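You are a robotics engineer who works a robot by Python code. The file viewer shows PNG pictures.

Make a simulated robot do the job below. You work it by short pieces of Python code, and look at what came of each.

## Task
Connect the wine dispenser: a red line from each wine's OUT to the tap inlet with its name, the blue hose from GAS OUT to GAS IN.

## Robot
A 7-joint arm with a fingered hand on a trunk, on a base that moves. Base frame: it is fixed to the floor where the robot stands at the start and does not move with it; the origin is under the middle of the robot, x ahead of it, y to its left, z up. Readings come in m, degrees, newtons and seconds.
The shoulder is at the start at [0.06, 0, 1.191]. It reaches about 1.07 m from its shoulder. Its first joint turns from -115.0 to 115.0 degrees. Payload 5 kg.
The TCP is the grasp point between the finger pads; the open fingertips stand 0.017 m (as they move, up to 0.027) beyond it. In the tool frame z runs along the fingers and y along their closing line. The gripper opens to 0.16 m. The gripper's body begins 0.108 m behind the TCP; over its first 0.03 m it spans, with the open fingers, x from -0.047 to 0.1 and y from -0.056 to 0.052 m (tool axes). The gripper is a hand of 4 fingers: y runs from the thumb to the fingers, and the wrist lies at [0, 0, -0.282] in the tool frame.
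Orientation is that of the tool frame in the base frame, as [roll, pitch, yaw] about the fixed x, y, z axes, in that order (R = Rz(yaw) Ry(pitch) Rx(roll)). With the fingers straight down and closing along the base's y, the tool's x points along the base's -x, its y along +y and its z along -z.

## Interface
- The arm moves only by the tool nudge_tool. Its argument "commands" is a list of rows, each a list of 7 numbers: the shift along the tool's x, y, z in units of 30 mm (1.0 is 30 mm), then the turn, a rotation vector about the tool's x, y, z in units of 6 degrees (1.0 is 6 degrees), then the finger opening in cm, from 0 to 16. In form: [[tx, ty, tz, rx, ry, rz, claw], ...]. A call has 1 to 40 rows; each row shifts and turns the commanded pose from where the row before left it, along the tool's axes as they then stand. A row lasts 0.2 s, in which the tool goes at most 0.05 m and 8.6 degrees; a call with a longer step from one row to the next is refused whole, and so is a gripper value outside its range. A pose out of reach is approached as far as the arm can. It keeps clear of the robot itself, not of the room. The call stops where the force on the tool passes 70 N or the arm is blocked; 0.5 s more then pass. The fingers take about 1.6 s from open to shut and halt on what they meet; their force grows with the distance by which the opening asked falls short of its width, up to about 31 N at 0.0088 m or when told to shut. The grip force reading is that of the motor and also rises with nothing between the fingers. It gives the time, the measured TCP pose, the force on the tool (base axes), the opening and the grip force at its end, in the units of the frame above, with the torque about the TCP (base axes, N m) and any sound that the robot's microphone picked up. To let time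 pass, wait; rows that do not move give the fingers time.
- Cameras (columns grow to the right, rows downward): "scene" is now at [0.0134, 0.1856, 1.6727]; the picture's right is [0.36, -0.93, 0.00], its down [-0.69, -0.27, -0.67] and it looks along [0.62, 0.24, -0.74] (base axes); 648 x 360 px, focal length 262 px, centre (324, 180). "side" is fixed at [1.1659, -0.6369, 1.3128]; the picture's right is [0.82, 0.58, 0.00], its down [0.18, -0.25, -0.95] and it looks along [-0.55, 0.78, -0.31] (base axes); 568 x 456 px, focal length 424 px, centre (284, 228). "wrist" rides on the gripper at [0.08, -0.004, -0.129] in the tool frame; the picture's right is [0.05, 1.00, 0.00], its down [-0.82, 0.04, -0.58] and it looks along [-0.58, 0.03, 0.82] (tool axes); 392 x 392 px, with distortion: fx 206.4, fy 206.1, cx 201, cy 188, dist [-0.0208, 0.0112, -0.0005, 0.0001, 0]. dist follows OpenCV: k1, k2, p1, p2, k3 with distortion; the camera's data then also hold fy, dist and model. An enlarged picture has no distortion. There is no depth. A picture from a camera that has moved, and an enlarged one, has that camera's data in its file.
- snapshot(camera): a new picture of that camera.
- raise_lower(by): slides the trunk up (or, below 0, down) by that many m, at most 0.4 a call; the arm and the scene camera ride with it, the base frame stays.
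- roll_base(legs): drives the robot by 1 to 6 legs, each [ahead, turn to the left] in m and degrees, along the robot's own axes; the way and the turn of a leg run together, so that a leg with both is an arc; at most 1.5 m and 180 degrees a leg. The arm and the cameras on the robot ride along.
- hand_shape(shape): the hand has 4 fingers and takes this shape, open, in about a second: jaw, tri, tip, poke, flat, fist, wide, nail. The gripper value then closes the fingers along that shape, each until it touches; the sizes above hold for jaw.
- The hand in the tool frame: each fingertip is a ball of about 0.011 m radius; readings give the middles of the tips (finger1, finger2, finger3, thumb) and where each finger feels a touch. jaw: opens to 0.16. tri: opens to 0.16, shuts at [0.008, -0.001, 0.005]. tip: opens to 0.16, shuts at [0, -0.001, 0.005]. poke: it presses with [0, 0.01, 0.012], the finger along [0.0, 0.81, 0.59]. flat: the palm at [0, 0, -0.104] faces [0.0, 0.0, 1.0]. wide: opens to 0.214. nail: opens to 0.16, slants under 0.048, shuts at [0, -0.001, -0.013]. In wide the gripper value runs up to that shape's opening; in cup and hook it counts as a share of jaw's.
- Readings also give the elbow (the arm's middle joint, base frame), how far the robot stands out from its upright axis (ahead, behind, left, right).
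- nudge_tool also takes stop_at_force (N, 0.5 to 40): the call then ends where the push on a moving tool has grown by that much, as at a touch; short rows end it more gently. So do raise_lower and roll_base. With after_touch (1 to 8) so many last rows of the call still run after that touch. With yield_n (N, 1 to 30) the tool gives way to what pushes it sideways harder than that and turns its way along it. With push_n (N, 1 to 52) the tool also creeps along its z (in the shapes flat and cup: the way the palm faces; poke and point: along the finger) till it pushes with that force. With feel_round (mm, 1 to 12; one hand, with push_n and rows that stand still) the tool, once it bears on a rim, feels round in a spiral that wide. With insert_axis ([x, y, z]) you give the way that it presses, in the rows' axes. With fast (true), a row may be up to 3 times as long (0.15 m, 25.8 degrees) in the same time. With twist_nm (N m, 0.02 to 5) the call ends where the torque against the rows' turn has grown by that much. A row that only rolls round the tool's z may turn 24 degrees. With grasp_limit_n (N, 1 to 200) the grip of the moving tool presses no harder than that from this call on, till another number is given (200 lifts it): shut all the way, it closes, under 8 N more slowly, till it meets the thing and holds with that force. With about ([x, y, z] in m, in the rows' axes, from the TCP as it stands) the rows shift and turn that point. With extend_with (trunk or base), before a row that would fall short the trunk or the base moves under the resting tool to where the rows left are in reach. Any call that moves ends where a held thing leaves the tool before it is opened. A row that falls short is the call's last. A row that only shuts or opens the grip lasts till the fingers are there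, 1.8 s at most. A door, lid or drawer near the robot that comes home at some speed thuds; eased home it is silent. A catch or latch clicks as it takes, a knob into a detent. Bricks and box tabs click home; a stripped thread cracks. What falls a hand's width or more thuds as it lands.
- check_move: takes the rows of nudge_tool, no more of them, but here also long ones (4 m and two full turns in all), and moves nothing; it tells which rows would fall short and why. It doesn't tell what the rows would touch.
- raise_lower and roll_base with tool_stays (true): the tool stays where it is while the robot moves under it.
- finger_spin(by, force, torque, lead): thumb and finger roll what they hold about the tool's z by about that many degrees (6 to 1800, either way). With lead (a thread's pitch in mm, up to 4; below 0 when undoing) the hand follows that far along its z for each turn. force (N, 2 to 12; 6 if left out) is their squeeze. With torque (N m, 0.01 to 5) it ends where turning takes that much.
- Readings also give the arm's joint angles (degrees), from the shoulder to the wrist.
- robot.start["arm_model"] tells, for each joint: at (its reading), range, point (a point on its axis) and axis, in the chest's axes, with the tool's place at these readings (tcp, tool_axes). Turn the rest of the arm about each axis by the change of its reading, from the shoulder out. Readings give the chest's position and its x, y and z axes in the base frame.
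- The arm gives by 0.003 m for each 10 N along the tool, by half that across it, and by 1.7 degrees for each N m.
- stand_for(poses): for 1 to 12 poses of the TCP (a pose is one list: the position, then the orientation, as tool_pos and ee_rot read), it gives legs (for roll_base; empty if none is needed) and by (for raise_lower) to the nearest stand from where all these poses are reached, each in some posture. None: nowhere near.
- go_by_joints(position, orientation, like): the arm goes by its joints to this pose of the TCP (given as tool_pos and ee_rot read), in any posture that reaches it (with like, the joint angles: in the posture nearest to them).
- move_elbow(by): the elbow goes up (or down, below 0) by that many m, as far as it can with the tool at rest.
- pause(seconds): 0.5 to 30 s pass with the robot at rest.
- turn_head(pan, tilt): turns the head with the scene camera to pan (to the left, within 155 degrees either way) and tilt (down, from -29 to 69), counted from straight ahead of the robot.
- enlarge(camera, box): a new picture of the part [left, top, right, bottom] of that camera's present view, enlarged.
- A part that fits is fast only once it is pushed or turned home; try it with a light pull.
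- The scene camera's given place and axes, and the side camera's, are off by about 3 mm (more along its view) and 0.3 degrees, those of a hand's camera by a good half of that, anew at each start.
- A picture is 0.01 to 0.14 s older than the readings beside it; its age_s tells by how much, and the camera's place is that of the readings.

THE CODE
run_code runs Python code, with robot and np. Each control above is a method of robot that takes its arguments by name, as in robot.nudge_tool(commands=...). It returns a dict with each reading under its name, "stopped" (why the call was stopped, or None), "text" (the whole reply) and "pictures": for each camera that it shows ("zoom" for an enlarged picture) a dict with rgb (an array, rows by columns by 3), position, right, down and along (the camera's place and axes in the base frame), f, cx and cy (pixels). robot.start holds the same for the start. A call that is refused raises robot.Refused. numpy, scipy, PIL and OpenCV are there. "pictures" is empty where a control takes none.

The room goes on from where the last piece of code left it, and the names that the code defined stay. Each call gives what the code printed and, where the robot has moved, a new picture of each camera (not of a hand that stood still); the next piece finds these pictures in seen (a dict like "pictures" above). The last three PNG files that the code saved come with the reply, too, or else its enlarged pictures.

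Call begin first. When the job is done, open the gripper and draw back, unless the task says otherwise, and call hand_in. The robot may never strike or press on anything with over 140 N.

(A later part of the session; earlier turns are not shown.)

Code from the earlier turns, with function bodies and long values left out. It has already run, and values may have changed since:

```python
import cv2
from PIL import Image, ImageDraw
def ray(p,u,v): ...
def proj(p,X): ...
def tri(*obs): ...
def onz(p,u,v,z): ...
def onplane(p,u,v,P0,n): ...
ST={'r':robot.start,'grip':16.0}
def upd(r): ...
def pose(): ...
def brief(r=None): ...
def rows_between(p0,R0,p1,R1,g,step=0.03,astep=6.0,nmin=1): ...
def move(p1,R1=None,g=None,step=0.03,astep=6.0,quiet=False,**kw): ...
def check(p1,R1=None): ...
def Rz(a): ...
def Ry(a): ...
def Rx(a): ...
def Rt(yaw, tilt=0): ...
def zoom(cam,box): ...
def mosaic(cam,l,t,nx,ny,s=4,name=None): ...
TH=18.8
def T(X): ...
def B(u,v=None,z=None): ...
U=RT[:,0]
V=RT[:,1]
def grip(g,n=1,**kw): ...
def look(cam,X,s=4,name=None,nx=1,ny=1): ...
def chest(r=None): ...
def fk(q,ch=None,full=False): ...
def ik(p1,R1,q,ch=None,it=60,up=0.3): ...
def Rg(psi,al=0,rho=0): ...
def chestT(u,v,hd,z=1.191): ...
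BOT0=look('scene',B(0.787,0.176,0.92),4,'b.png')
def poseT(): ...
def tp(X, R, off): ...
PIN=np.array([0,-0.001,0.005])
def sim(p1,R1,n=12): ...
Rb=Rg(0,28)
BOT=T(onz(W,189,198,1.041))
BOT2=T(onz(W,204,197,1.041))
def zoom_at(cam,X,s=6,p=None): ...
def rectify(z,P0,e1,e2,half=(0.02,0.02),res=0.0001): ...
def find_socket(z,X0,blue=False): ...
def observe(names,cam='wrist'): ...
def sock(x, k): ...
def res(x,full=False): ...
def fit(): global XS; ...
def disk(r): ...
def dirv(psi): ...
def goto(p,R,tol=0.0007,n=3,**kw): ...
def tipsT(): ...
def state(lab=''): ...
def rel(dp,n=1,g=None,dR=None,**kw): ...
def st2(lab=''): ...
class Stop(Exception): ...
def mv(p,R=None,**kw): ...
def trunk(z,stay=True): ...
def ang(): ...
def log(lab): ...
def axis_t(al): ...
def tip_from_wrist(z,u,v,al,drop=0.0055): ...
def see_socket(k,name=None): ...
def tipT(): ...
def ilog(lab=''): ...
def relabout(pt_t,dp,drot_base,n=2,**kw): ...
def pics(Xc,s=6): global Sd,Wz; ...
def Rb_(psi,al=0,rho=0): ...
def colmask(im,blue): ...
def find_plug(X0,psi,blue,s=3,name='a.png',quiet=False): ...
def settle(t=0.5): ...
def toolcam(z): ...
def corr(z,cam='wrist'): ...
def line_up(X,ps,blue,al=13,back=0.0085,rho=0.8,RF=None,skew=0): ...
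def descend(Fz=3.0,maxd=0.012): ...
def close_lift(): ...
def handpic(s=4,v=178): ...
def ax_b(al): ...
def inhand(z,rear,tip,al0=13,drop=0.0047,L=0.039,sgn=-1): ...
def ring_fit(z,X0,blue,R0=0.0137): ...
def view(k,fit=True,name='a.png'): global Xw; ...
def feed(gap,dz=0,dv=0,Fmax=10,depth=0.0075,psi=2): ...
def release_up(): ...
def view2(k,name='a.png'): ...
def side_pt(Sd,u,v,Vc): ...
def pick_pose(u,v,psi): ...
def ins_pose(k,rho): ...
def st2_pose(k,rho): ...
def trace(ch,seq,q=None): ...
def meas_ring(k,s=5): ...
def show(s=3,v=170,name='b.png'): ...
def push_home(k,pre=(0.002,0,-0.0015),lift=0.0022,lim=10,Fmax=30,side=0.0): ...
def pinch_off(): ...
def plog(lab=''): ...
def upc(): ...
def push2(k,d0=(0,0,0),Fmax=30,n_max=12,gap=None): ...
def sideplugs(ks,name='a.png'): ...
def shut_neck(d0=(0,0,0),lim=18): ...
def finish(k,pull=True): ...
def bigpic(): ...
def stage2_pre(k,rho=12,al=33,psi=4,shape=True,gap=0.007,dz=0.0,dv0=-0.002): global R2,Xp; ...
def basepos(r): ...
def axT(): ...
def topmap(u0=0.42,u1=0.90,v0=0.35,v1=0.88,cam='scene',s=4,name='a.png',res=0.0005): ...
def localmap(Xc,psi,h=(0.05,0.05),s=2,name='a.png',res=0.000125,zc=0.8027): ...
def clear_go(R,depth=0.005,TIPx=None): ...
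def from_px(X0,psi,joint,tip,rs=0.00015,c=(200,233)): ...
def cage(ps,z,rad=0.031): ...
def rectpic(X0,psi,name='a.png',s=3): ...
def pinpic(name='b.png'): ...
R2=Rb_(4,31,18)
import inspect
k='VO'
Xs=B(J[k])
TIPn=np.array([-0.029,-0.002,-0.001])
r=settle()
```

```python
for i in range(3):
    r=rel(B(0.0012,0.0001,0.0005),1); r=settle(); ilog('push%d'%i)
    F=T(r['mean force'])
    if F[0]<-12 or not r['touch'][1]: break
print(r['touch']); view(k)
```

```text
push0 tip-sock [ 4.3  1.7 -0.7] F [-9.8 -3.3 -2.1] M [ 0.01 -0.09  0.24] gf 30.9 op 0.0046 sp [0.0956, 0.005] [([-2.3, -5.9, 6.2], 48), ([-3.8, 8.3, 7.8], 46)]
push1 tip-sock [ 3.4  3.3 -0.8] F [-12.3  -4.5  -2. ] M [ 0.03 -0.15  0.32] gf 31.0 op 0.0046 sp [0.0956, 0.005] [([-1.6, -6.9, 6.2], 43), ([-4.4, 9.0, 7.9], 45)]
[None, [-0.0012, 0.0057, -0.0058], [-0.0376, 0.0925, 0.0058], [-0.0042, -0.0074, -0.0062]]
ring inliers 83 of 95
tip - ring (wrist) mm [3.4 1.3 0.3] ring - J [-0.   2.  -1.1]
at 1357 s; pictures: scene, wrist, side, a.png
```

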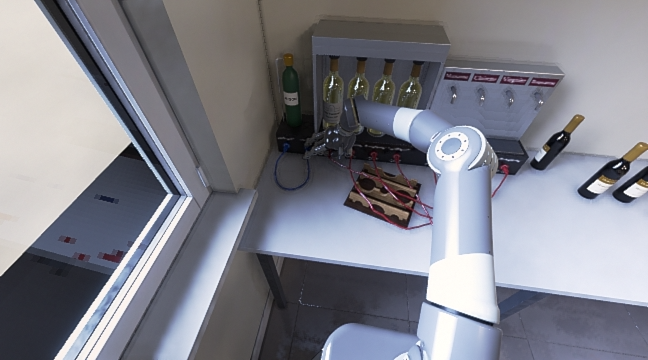

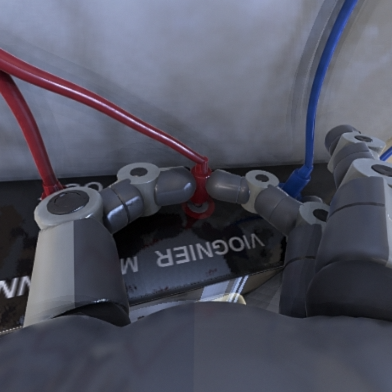

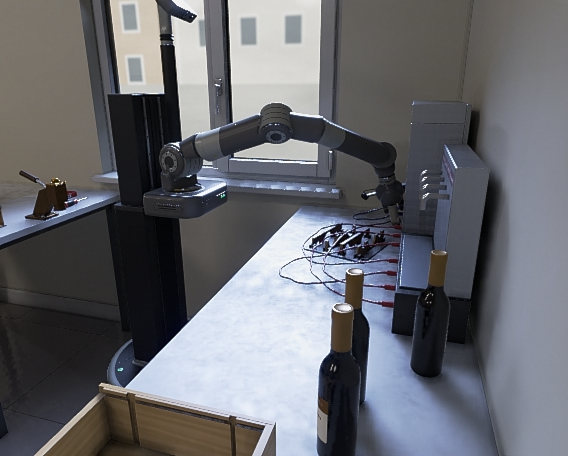

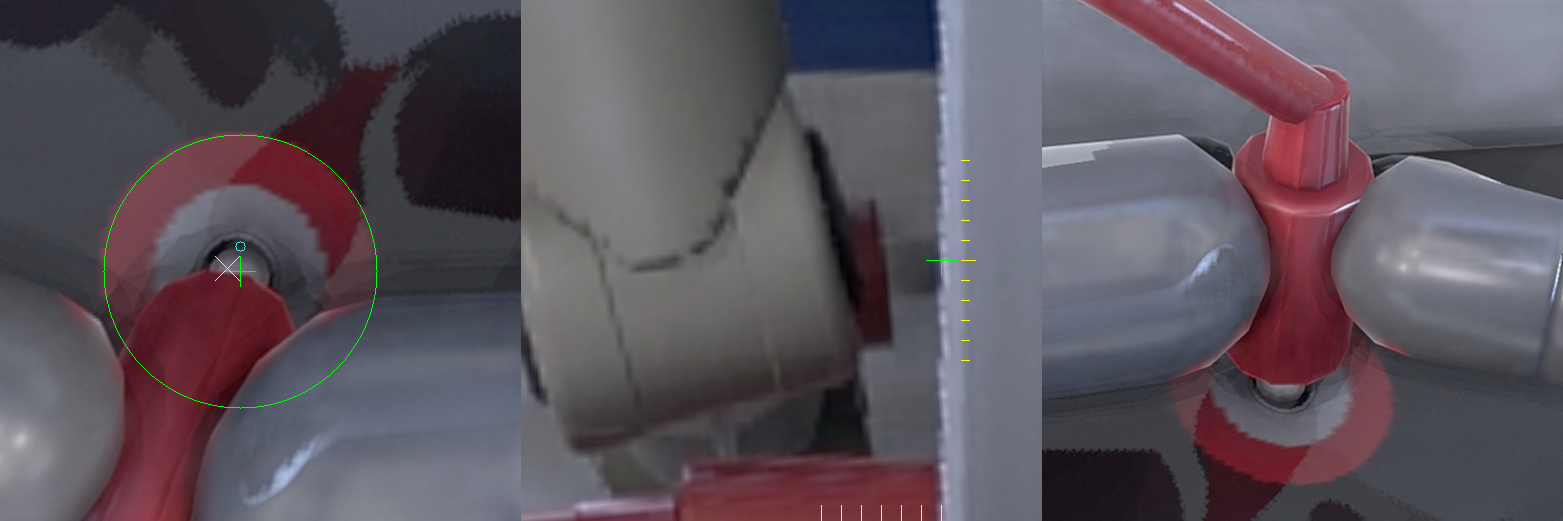

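```python
r=rel(B(-0.002,-0.0005,0),1); r=settle(); ilog('unload')
r=rel(B(0,0,0.0012),1,grasp_limit_n=14); r=settle(); ilog('soft')
r=rel(B(0.0003,0,0.0015),1); r=settle(); ilog('raise')
print(r['touch']); view(k)
```

```text
unload tip-sock [ 3.2  3.1 -0.6] F [-5.9 -1.6 -2.7] M [-0.02 -0.03  0.28] gf 31.0 op 0.0048 sp [0.0956, 0.005] [([-2.1, -6.6, 5.1], 40), ([-4.0, 8.8, 8.9], 48)]
soft tip-sock [4.4 1.4 1.4] F [-5.7 -1.7 -3.2] M [-0.1  -0.06  0.26] gf 13.8 op 0.0041 sp [0.0956, 0.005] [([1.7, -7.7, 2.2], 20), ([-2.9, 8.5, 7.4], 43)]
raise tip-sock [4.8 0.6 2.2] F [-7.2 -1.9 -4.5] M [-0.13 -0.03  0.33] gf 14.2 op 0.0052 sp [0.0956, 0.005] [([0.6, -6.7, 1.2], 11), ([-4.4, 7.9, 9.5], 53)]
[None, [-0.0001, 0.0066, -0.0092], [-0.0385, 0.093, 0.0065], [-0.0042, -0.0085, -0.0046]]
ring inliers 78 of 85
tip - ring (wrist) mm [4.8 1.4 1.4] ring - J [-0.  -0.8  0.8]
at 1360 s; pictures: scene, wrist, side, a.png
```

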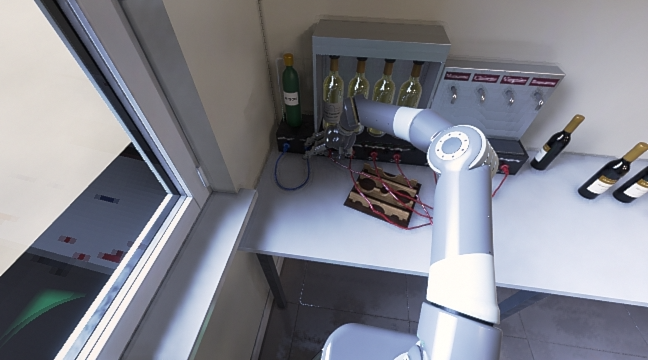

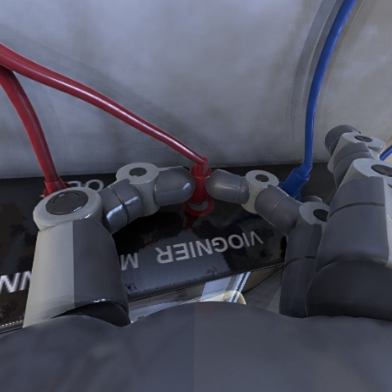

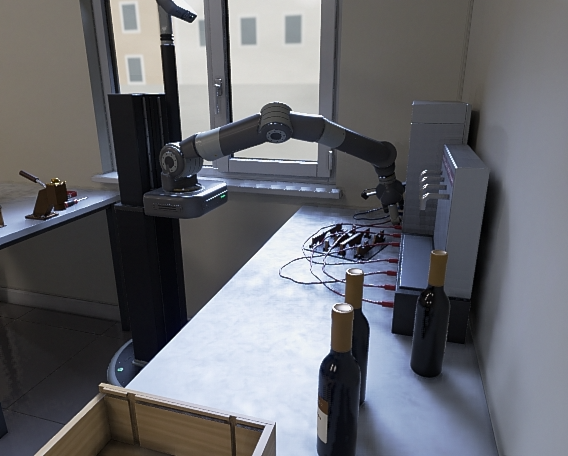

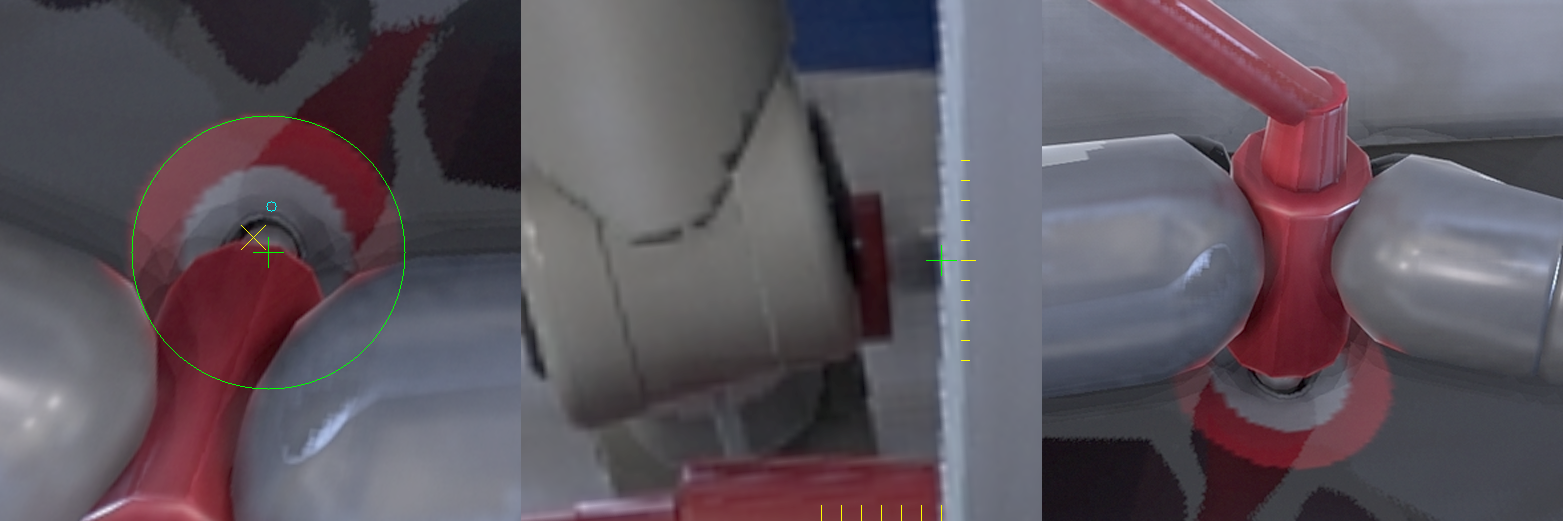

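```python
r=rel(B(0.0003,0,-0.0004),1,grasp_limit_n=200); r=settle(); ilog('firm')
for i in range(3):
    r=rel(B(0.0012,0.0,-0.0002),1); r=settle(); ilog('push%d'%i)
    F=T(r['mean force'])
    if F[0]<-12.5 or not r['touch'][1]: break
print(r['touch']); view(k)
```

```text
firm tip-sock [4.8 0.2 2.3] F [-7.7 -2.3 -2.9] M [-0.15 -0.11  0.27] gf 30.9 op 0.003 sp [0.0957, 0.0047] [([-1.4, -7.8, 5.5], 36), ([-5.6, 8.0, 9.9], 55)]
push0 tip-sock [5.  0.2 2.1] F [-10.4  -3.6  -2.1] M [-0.11 -0.1   0.33] gf 30.9 op 0.003 sp [0.0957, 0.0047] [([-1.5, -7.3, 5.2], 37), ([-4.7, 9.0, 10.0], 51)]
push1 tip-sock [5.1 1.6 1.1] F [-12.3  -3.8  -2.6] M [-0.05 -0.14  0.35] gf 31.0 op 0.003 sp [0.0957, 0.0047] [([-1.3, -7.3, 4.9], 35), ([-5.3, 8.4, 9.8], 53)]
push2 tip-sock [5.4 1.8 1.1] F [-15.3  -5.1  -1.7] M [-0.05 -0.12  0.45] gf 30.9 op 0.003 sp [0.0957, 0.0047] [([-2.1, -6.6, 5.7], 43), ([-5.6, 9.0, 9.8], 51)]
[None, [-0.0028, 0.0067, -0.0047], [-0.0373, 0.094, 0.0054], [-0.005, -0.0076, -0.0038]]
ring inliers 81 of 88
tip - ring (wrist) mm [5.4 1.2 1.6] ring - J [ 0.   0.6 -0.5]
at 1364 s; pictures: scene, wrist, side, a.png
```

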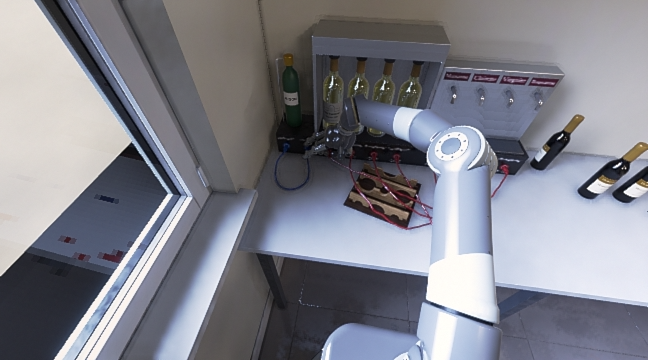

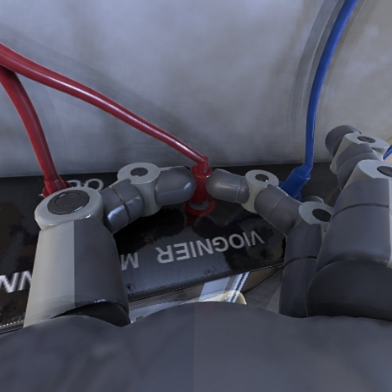

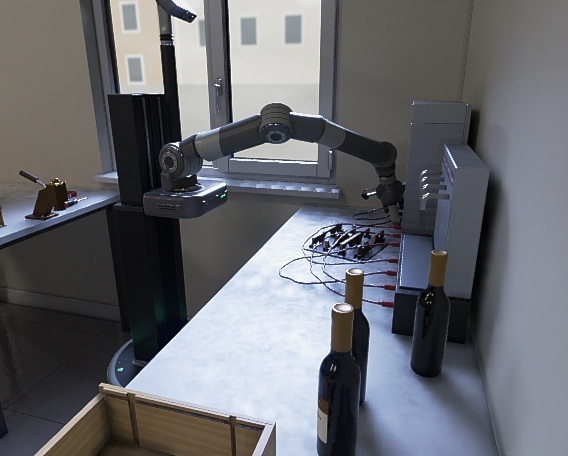

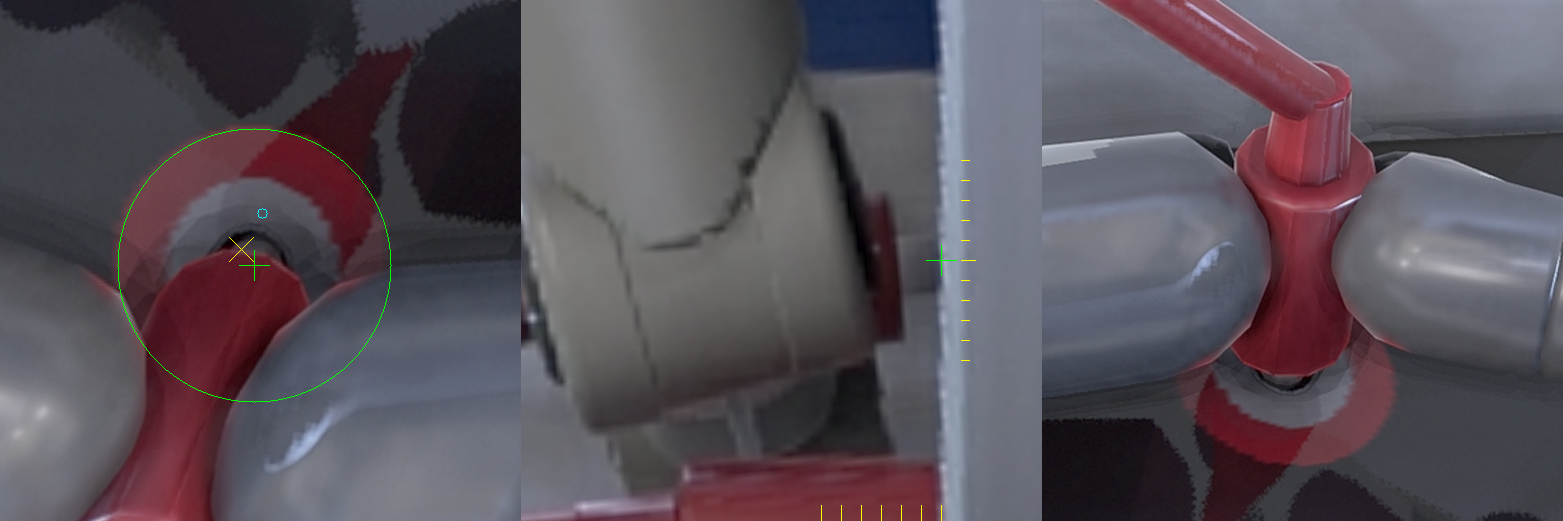

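```python
r=rel(B(-0.002,-0.0005,0),1); r=settle(); ilog('unload')
release_up(); sideplugs([k,'MO','GI'],'b.png')
```

```text
unload tip-sock [5.4 1.7 1. ] F [-8.5 -3.6 -2.7] M [-0.05 -0.13  0.43] gf 30.6 op 0.0029 sp [0.0957, 0.0047] [([-1.4, -7.3, 5.7], 39), ([-5.2, 8.5, 9.8], 53)]
open F [0.36, -0.17, 0.23] None
at 1370 s; pictures: scene, wrist, side, b.png
```

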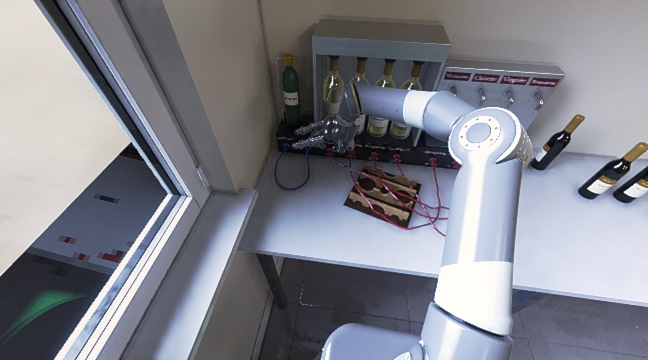

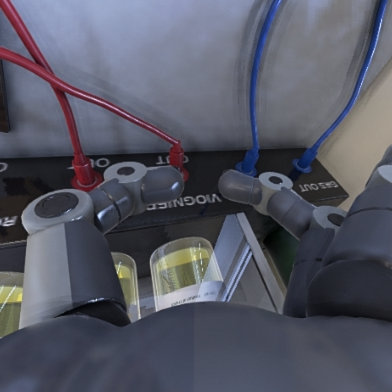

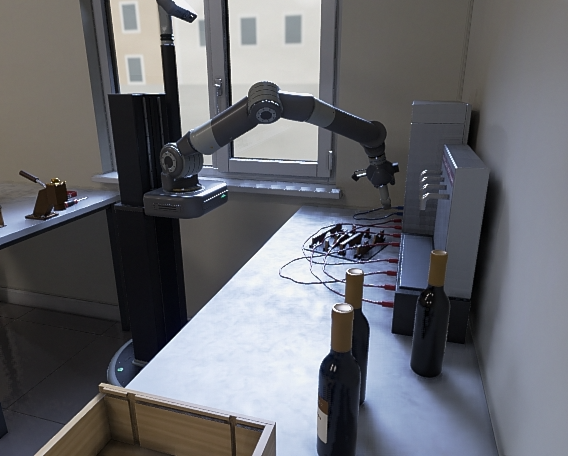

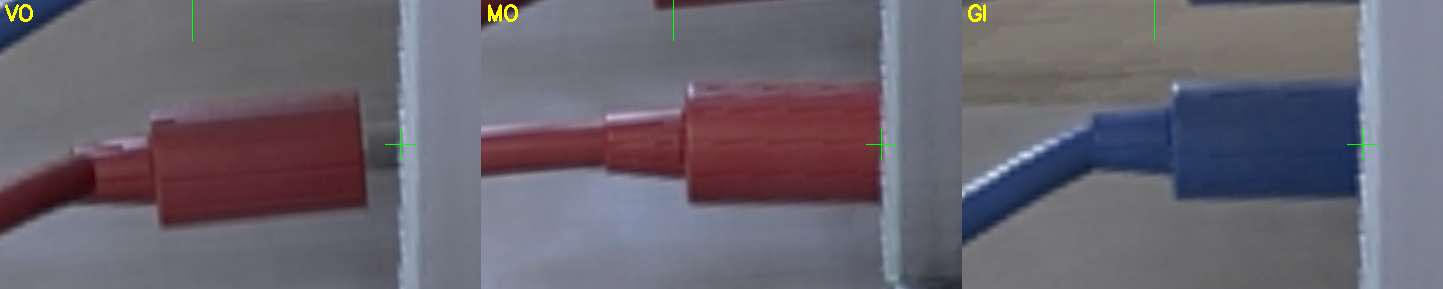

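```python
Mx=Rz(-(TH+4))@R2@np.diag([-1.,1,-1]); print('last rho',np.degrees(np.arctan2(Mx[2,1],Mx[1,1])),'al',np.degrees(np.arctan2(-Mx[0,2],Mx[0,0])))
rho_last=float(np.round(np.degrees(np.arctan2(Mx[2,1],Mx[1,1]))))
stage2_pre(k,rho_last,al=31,gap=0.007,dz=-0.0008,dv0=-0.0025)
print(tipsT())
```

```text
last rho 17.999999999999996 al 31.0
ring inliers 80 of 89
ring-J [-0.  -0.6  0.7]
pre pinchC-sock [-40.   -1.9  -1.6] F [-0.   0.1 -0.2] M [ 0.01  0.01 -0.01] gf 0.0 op 0.0253 yc -1.4 ('no touch', None)  []
[[0.8092 0.7196 0.8749]
 [0.8505 0.6276 0.8443]
 [0.8588 0.7157 0.9082]
 [0.8527 0.5818 0.8317]]
at 1379 s; pictures: scene, wrist, side, a.png
```

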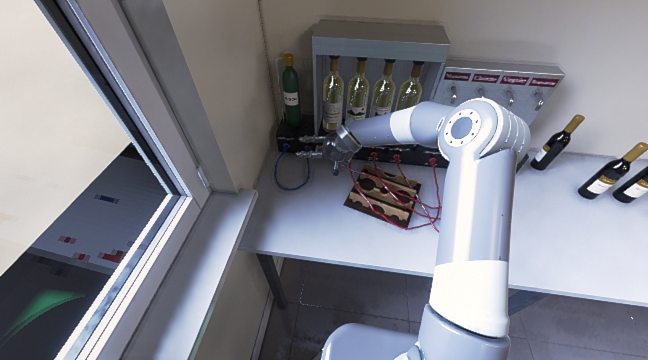

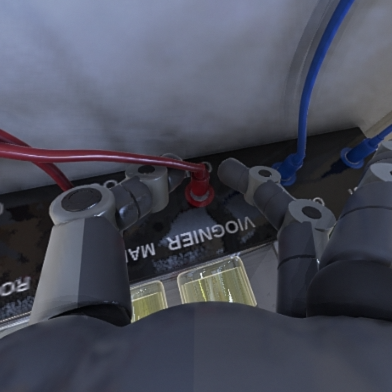

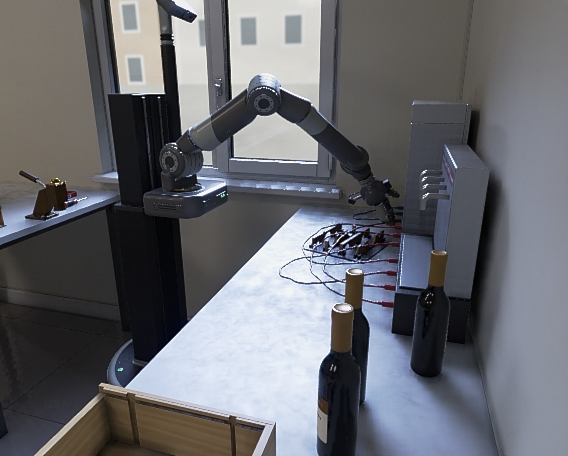

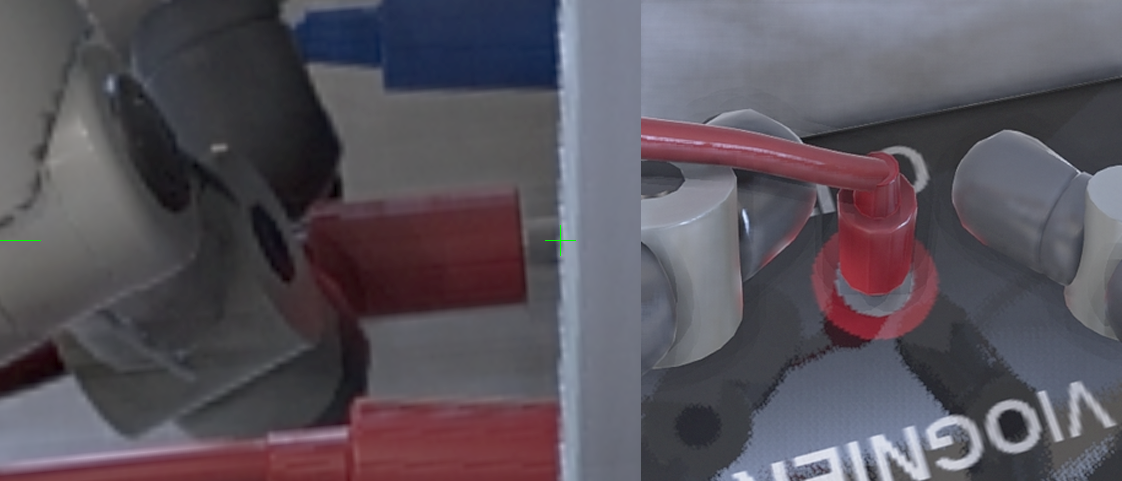

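```python
shut_neck((-0.0005,-0.0005,-0.0012)); view2(k)
```

```text
shut pinchC-sock [-42.4  -4.8  -2.8] F [-1.  -0.9 -0.2] M [ 0.01 -0.    0.01] gf 10.3 op 0.0019 yc 3.3 [([0.9, -8.9, 0.0], 6), ([-3.6, 8.5, 5.5], 38)]  []
   up -1.0 [0.3, -1.2, -0.3, -1.4, -0.4, -3.0]
shut pinchC-sock [-41.8  -2.8  -2.8] F [-1.  -0.9 -0.5] M [0.02 0.   0.04] gf 9.6 op 0.0031 yc 2.7 [([-0.7, -7.8, -0.8], 8), ([-4.3, 8.9, 3.2], 31)]  []
   up 0.17 [0.7, -0.7, 0.9, -0.3, 1.0, -0.6]
firm pinchC-sock [-41.7  -2.8  -2.8] F [-0.6 -0.4 -0.2] M [-0.02  0.05 -0.03] gf 18.2 op 0.0026 yc 2.7 [([0.2, -7.4, -1.9], 14), ([-3.6, 9.3, 2.1], 24)]  []
at 1389 s; pictures: scene, wrist, side, a.png
```

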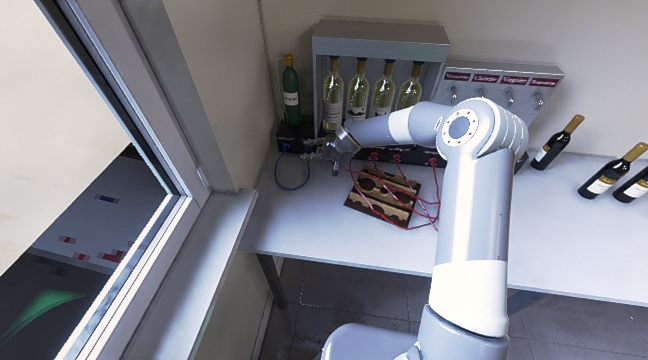

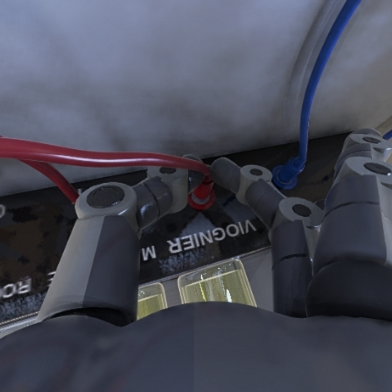

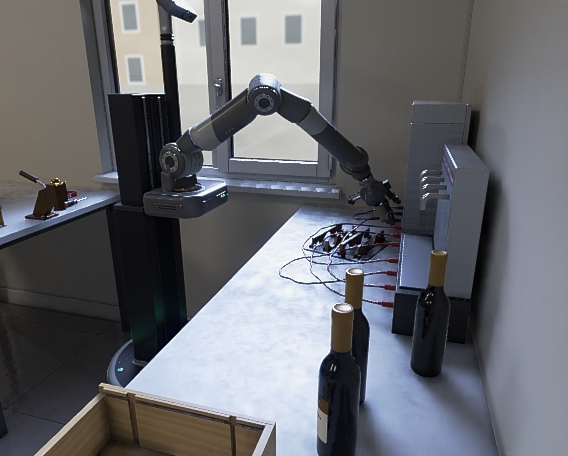

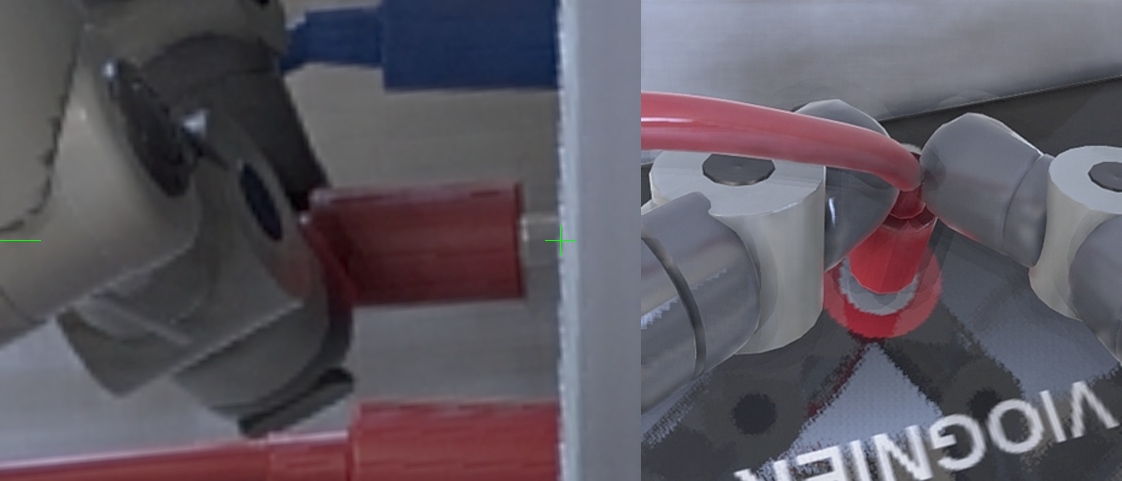

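```python
def axpic(name='b.png',gap=0.007):
    z=corr(zoom_at('wrist',Xs-0.02*U,5)); Xr,_=ring_fit(z,Xs,False)
    if Xr is None: Xr=Xs
    print('ring-J',np.round(T(Xr-Xs)*1000,1))
    im=cv2.resize(z['rgb'],None,fx=2,fy=2,interpolation=cv2.INTER_CUBIC); im=np.clip((im/255.)**0.7*255,0,255).astype('u1').copy()
    for d,rad in [(gap,0.0072),(gap+0.026,0.0072),(gap+0.036,0.0036)]:
        pts=np.array([proj(z,Xr-d*U+rad*(np.cos(a)*V+np.sin(a)*np.array([0,0,1.]))) for a in np.linspace(0,2*np.pi,40)])*2
        cv2.polylines(im,[pts.astype(np.int32)],True,(0,255,0),1)
    Image.fromarray(im).save(name)
axpic()
```

```text
ring inliers 65 of 95
ring-J [ 0.  -1.1  1.5]
at 1389 s; pictures: b.png
```

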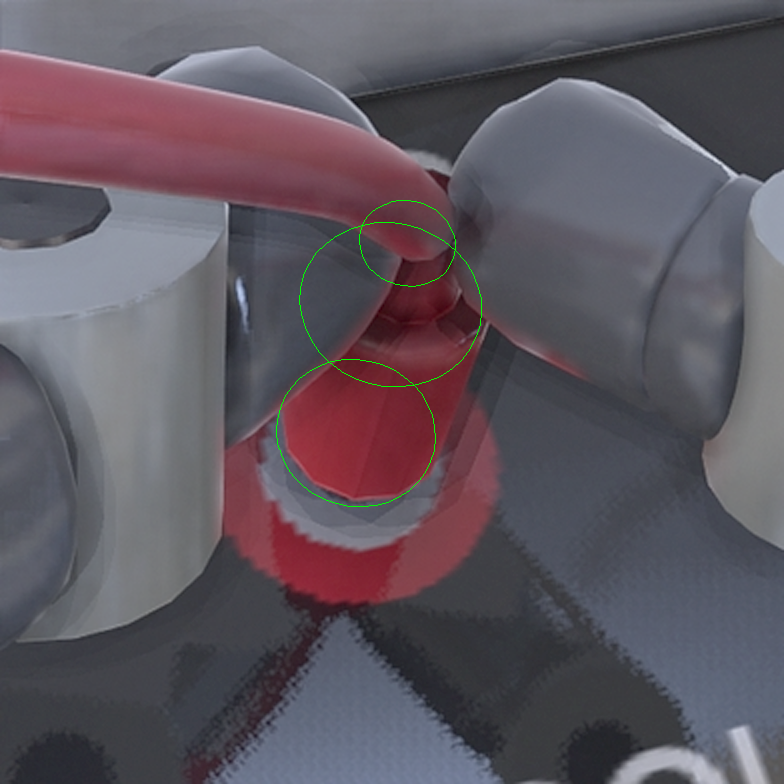

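```python
r=rel(B(0.0005,-0.0002,0.0018),2); settle(); plog('level')
push2(k,(0,0,0),gap=0.007,Fmax=26)
```

```text
level pinchC-sock [-41.6  -3.3  -1.6] F [-2.3 -1.2  0.2] M [0.02 0.   0.01] gf 17.8 op 0.0026 yc 2.7 [([-0.5, -7.4, -1.7], 13), ([-4.3, 9.9, 2.7], 27)]  []
0 pinchC-sock [-41.4  -2.4  -2.3] F [-5.8 -0.7  0.1] M [0.04 0.07 0.01] gf 18.0 op 0.0026 yc 2.7 [([0.1, -7.2, -0.3], 3), ([-4.0, 8.8, 2.5], 28)]  []
   up [0.2, -0.2] adv 0.2
1 pinchC-sock [-40.2  -3.1  -3. ] F [-8.3 -1.2 -0.2] M [-0.    0.05  0.02] gf 18.3 op 0.0027 yc 2.7 [([-0.3, -7.5, -1.3], 10), ([-3.5, 8.1, 2.7], 29)]  []
   up [1.3, -0.6] adv 1.4
2 pinchC-sock [-40.   -3.7  -2.7] F [-12.3  -2.5   0.8] M [ 0.    0.07 -0.02] gf 18.1 op 0.0031 yc 2.7 [([0.0, -7.3, -1.0], 8), ([-5.5, 7.8, 2.1], 37)]  []
   up [0.9, 0.9] adv 1.5
3 pinchC-sock [-39.6  -3.9  -2.5] F [-14.4  -2.6  -0.4] M [-0.01  0.07  0.02] gf 17.9 op 0.0031 yc 2.7 [([-0.5, -7.1, -2.0], 16), ([-5.0, 7.6, 2.8], 37)]  []
   up [2.0, 0.0] adv 2.0
4 pinchC-sock [-39.4  -3.5  -1.7] F [-16.3  -3.8  -0.4] M [ 0.03  0.08 -0.01] gf 18.2 op 0.003 yc 2.7 [([-1.0, -6.9, -0.9], 11), ([-5.1, 8.2, 2.7], 35)]  []
   up [1.3, 0.2] adv 2.1
5 pinchC-sock [-34.6  -3.4  -2.2] F [-13.5  -3.7   0.2] M [-0.01  0.04 -0.01] gf 17.9 op 0.003 yc 2.7 [([-0.9, -7.7, -0.6], 8), ([-5.1, 8.1, 1.8], 34)]  []
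   up [1.0, 1.0] adv 7.0
6 pinchC-sock [-34.3  -3.4  -1.8] F [-16.8  -4.1  -0.1] M [-0.01  0.11  0.02] gf 17.7 op 0.0031 yc 2.7 [([-1.4, -7.1, -1.3], 15), ([-4.5, 6.5, 2.7], 39)]  []
   up [1.8, -0.1] adv 7.2
7 pinchC-sock [-34.   -3.4  -1.9] F [-22.9  -5.    0.6] M [-0.03  0.07 -0.03] gf 18.1 op 0.0031 yc 2.7 [([-1.6, -7.3, -0.9], 14), ([-5.9, 7.4, 2.8], 41)]  []
   up [1.6, 0.5] adv 7.5
at 1394 s; pictures: scene, wrist, side, a.png
```

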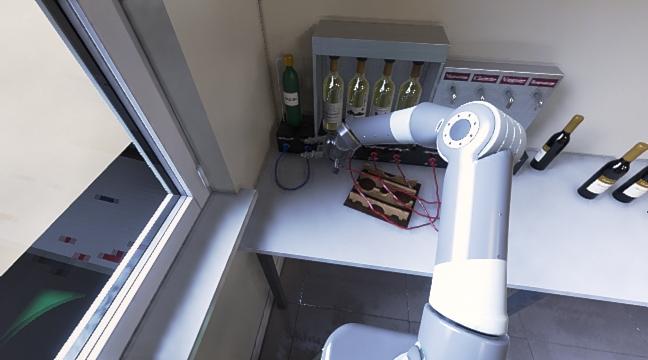

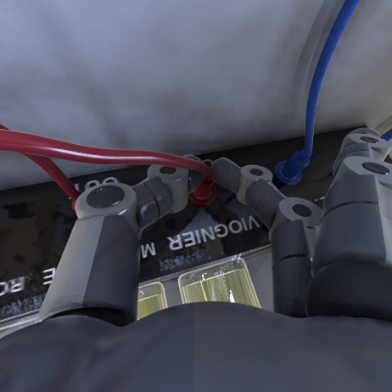

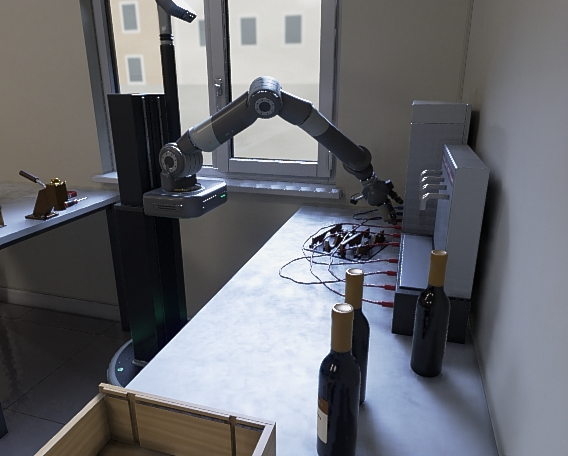

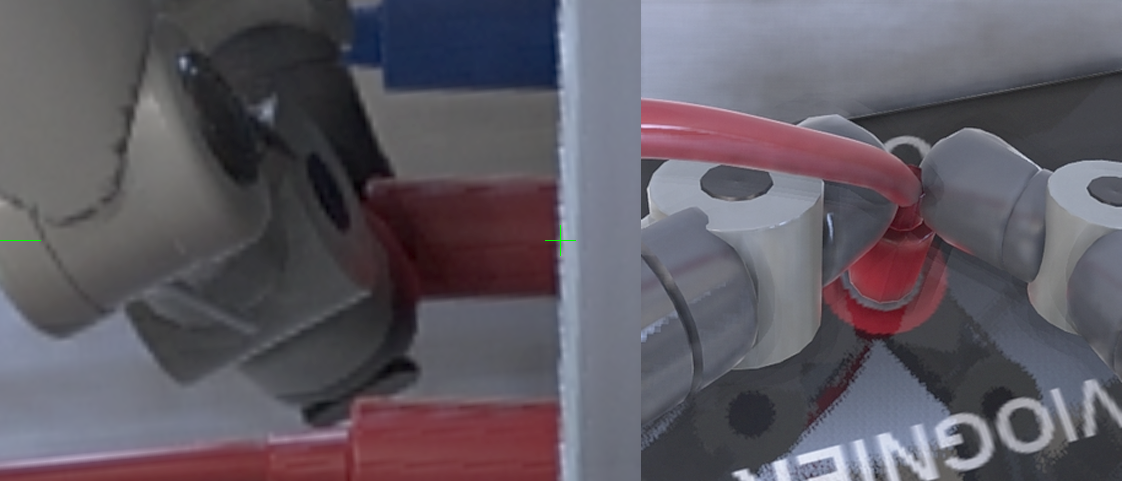

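```python
finish(k); sideplugs(['VO','MO','GI'],'b.png')
```

```text
pull pinchC-sock [-35.3  -2.3  -2.5] F [ 3.1 -2.6  1.1] M [-0.02 -0.03 -0.01] gf 18.1 op 0.003 yc 3.2 [([0.1, -8.3, -1.1], 8), ([-2.9, 8.9, 1.6], 20)]  []
at 1401 s; pictures: scene, wrist, side, b.png
```

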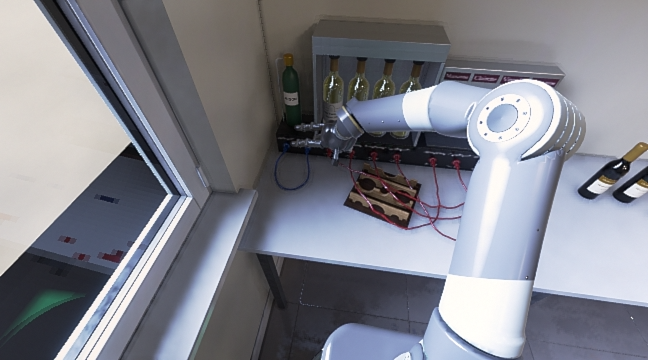

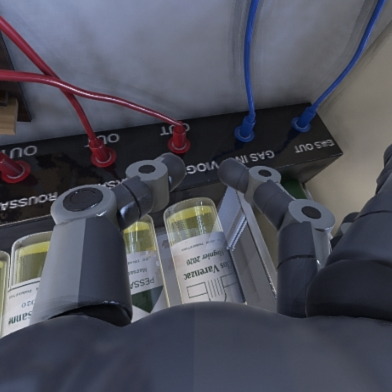

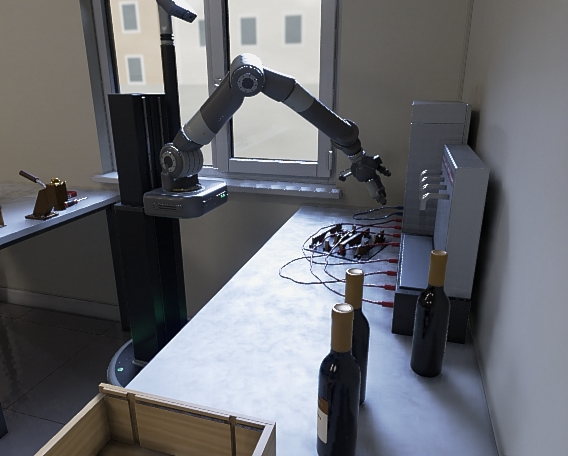

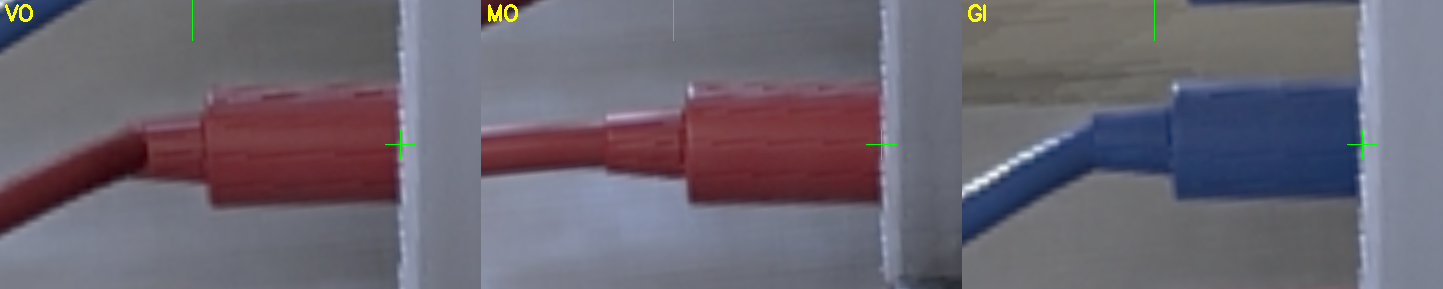

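```python
p,R=pose()
mv(B(0.72,0.56,1.02),Rb_(3,20,10),step=0.02,astep=5)
mv(B(0.60,0.36,1.12),Rb_(0,5),step=0.025,astep=5)
r=upd(robot.hand_shape(shape='nail')); r=grip(3.0)
z=topmap(0.52,0.92,-0.32,0.70,res=0.0008,s=3)
```

```text
at 1409 s; pictures: scene, wrist, side, a.png
```

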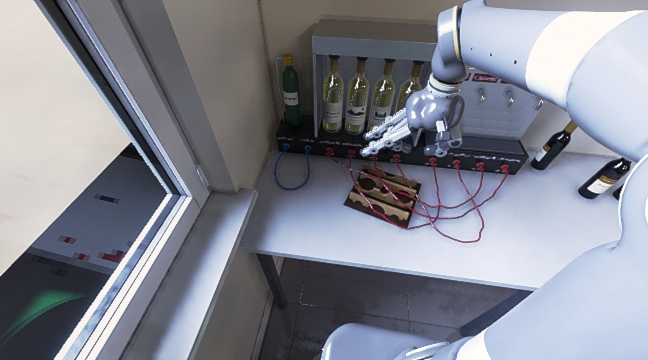

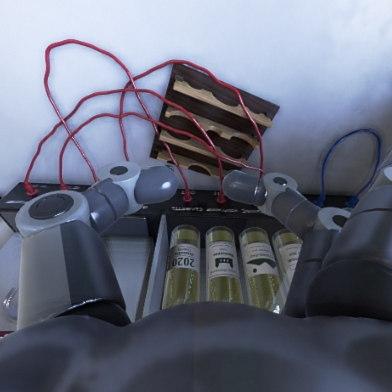

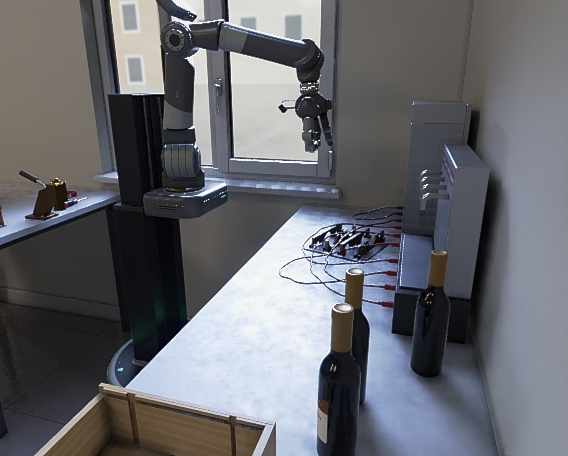

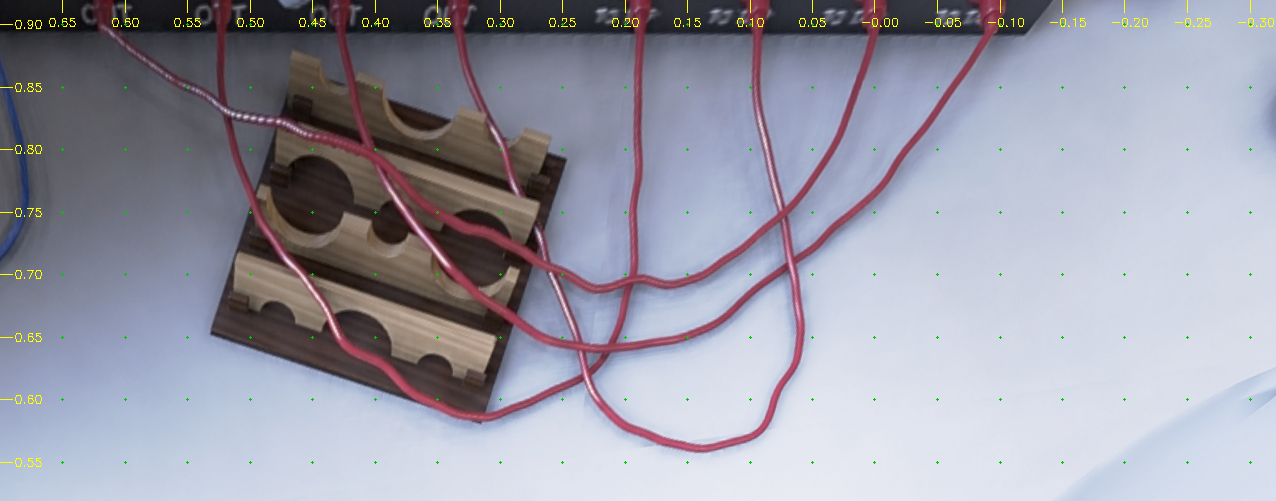

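```python
r=upd(robot.roll_base(legs=[[0,90]],tool_stays=True)); basepos(r)
r=upd(robot.roll_base(legs=[[-0.30,0]],tool_stays=True)); basepos(r)
h=r['robot x, y, heading'][2]-TH
r=upd(robot.roll_base(legs=[[0,float(-h)]],tool_stays=True)); basepos(r)
print(T(pose()[0]), r['chest position'])
```

```text
None [113.5, 12.1, 23.0, 91.3, -29.4, 86.1, -116.7] [0.065 0.351 0.   ] 87.2
None [83.6, 23.3, 29.9, 77.9, -41.7, 92.5, -82.9] [0.052 0.044 0.   ] 87.4
None [8.3, 27.8, 59.9, 82.3, -57.0, 96.3, -66.6] [0.054 0.048 0.   ] -0.3
[0.5999 0.3507 1.1171] [0.0367, 0.0647, 1.0739]
at 1442 s; pictures: scene, wrist, side
```

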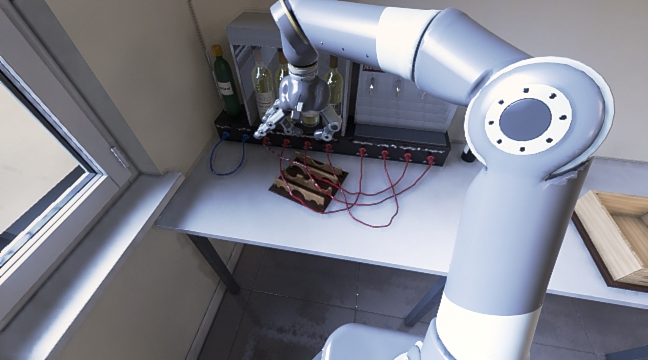

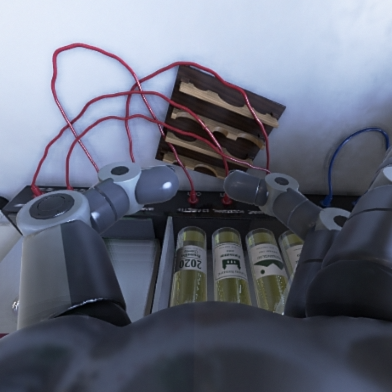

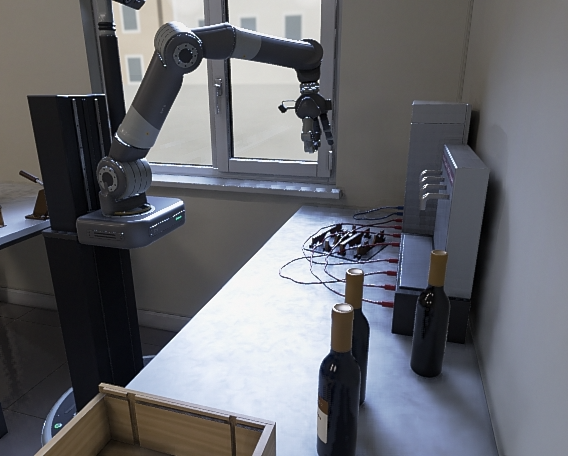

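```python
print(type(BOT0), BOT2, PIN, Rb if 'Rb' in globals() else None)
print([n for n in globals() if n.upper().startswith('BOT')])
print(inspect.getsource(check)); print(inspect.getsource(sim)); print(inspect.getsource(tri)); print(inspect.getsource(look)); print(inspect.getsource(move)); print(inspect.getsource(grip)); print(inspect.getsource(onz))
if isinstance(BOT0,dict): print({k_:(v if k_!='rgb' else v.shape) for k_,v in BOT0.items()}); Image.fromarray(BOT0['rgb']).save('b.png')
Image.fromarray(robot.start['pictures']['side']['rgb']).save('a.png')
```

```text
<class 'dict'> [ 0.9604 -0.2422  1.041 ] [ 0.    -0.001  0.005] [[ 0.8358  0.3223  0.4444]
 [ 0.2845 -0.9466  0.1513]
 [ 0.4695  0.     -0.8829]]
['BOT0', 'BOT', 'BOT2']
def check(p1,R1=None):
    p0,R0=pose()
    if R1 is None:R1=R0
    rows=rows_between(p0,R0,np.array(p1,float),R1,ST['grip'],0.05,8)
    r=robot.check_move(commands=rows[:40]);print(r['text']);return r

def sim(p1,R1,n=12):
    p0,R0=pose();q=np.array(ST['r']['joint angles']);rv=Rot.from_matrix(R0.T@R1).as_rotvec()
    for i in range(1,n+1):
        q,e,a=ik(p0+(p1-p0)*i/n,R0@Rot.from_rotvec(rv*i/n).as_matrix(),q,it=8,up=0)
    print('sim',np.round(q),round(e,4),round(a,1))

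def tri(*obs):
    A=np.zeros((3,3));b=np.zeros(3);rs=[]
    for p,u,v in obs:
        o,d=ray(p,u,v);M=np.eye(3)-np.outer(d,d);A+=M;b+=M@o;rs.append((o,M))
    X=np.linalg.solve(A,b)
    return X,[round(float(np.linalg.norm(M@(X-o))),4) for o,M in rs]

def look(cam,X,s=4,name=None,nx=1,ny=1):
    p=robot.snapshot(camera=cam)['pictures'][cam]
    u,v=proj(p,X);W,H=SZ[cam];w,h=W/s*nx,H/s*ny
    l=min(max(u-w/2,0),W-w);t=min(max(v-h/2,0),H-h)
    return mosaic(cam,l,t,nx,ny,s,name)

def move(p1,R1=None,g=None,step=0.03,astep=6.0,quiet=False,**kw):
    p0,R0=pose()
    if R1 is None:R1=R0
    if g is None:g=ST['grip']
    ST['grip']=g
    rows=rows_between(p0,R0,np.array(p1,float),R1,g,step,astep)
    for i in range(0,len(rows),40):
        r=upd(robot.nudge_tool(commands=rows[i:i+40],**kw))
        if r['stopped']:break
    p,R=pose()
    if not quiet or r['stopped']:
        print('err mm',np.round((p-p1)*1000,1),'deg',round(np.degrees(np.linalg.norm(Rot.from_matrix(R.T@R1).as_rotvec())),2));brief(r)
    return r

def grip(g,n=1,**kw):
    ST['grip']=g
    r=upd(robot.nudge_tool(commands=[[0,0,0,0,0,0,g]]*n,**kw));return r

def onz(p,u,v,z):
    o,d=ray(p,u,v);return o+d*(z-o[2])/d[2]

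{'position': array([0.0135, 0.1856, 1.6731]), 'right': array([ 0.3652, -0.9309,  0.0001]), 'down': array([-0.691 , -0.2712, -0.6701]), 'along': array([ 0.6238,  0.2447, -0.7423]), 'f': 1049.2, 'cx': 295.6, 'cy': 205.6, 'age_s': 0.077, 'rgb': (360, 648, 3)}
at 1442 s; pictures: b.png, a.png
```

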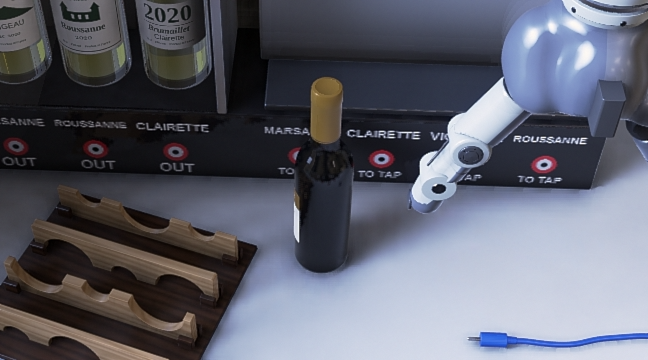

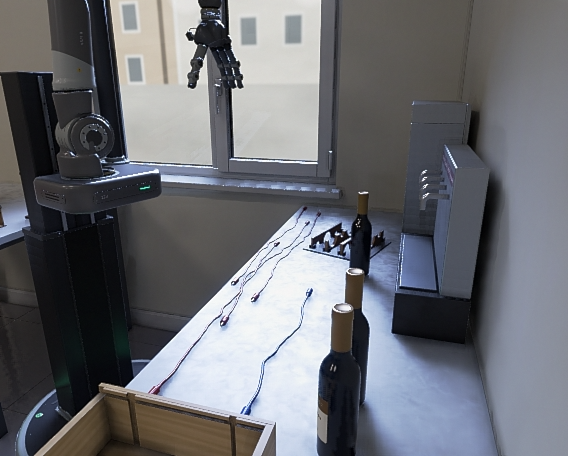

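```python
print(BOT)
mv(B(0.58,0.05,1.20),Rb_(0,5),step=0.03,astep=5)
trunk(1.19)
print(ST['r']['joint angles'])
print([(j['range']) for j in robot.start['arm_model']['joints']] if 'joints' in robot.start['arm_model'] else robot.start['arm_model'])
r=upd(robot.turn_head(pan=-8,tilt=42))
```

```text
[0.7842 0.1714 1.041 ]
[56.0, 4.8, 59.2, 106.9, -26.6, 77.6, -107.1]
{'at': [-79.34, -4.16, -3.86, 95.64, -34.5, 107.38, -48.72], 'range': [[-112.0, 112.0], [-18.0, 155.0], [-147.0, 147.0], [2.0, 147.0], [-164.0, 164.0], [-164.0, 164.0], [-172.0, 172.0]], 'point': [[0.06, -0.0002, -0.0999], [0.06, -0.0002, 0.0001], [0.0584, -0.0085, 0.1158], [0.0647, 0.0103, 0.3888], [0.0966, 0.133, 0.4251], [0.1636, 0.3917, 0.4182], [0.1636, 0.3918, 0.3482]], 'axis': [[0.0, 0.0002, -1.0], [-0.9827, 0.185, 0.0], [-0.0134, -0.0715, 0.9974], [-0.9681, 0.2506, 0.0049], [0.2504, 0.9678, -0.0258], [-0.5711, 0.6513, -0.4996], [-0.0004, 0.0005, -1.0]], 'slides': [False, False, False, False, False, False, False], 'tcp': [0.1635, 0.3919, 0.1364], 'tool_axes': [[-1.0, 0.0004, 0.0004], [0.0004, 1.0, 0.0005], [-0.0004, 0.0005, -1.0]]}
at 1448 s; pictures: scene, wrist, side
```

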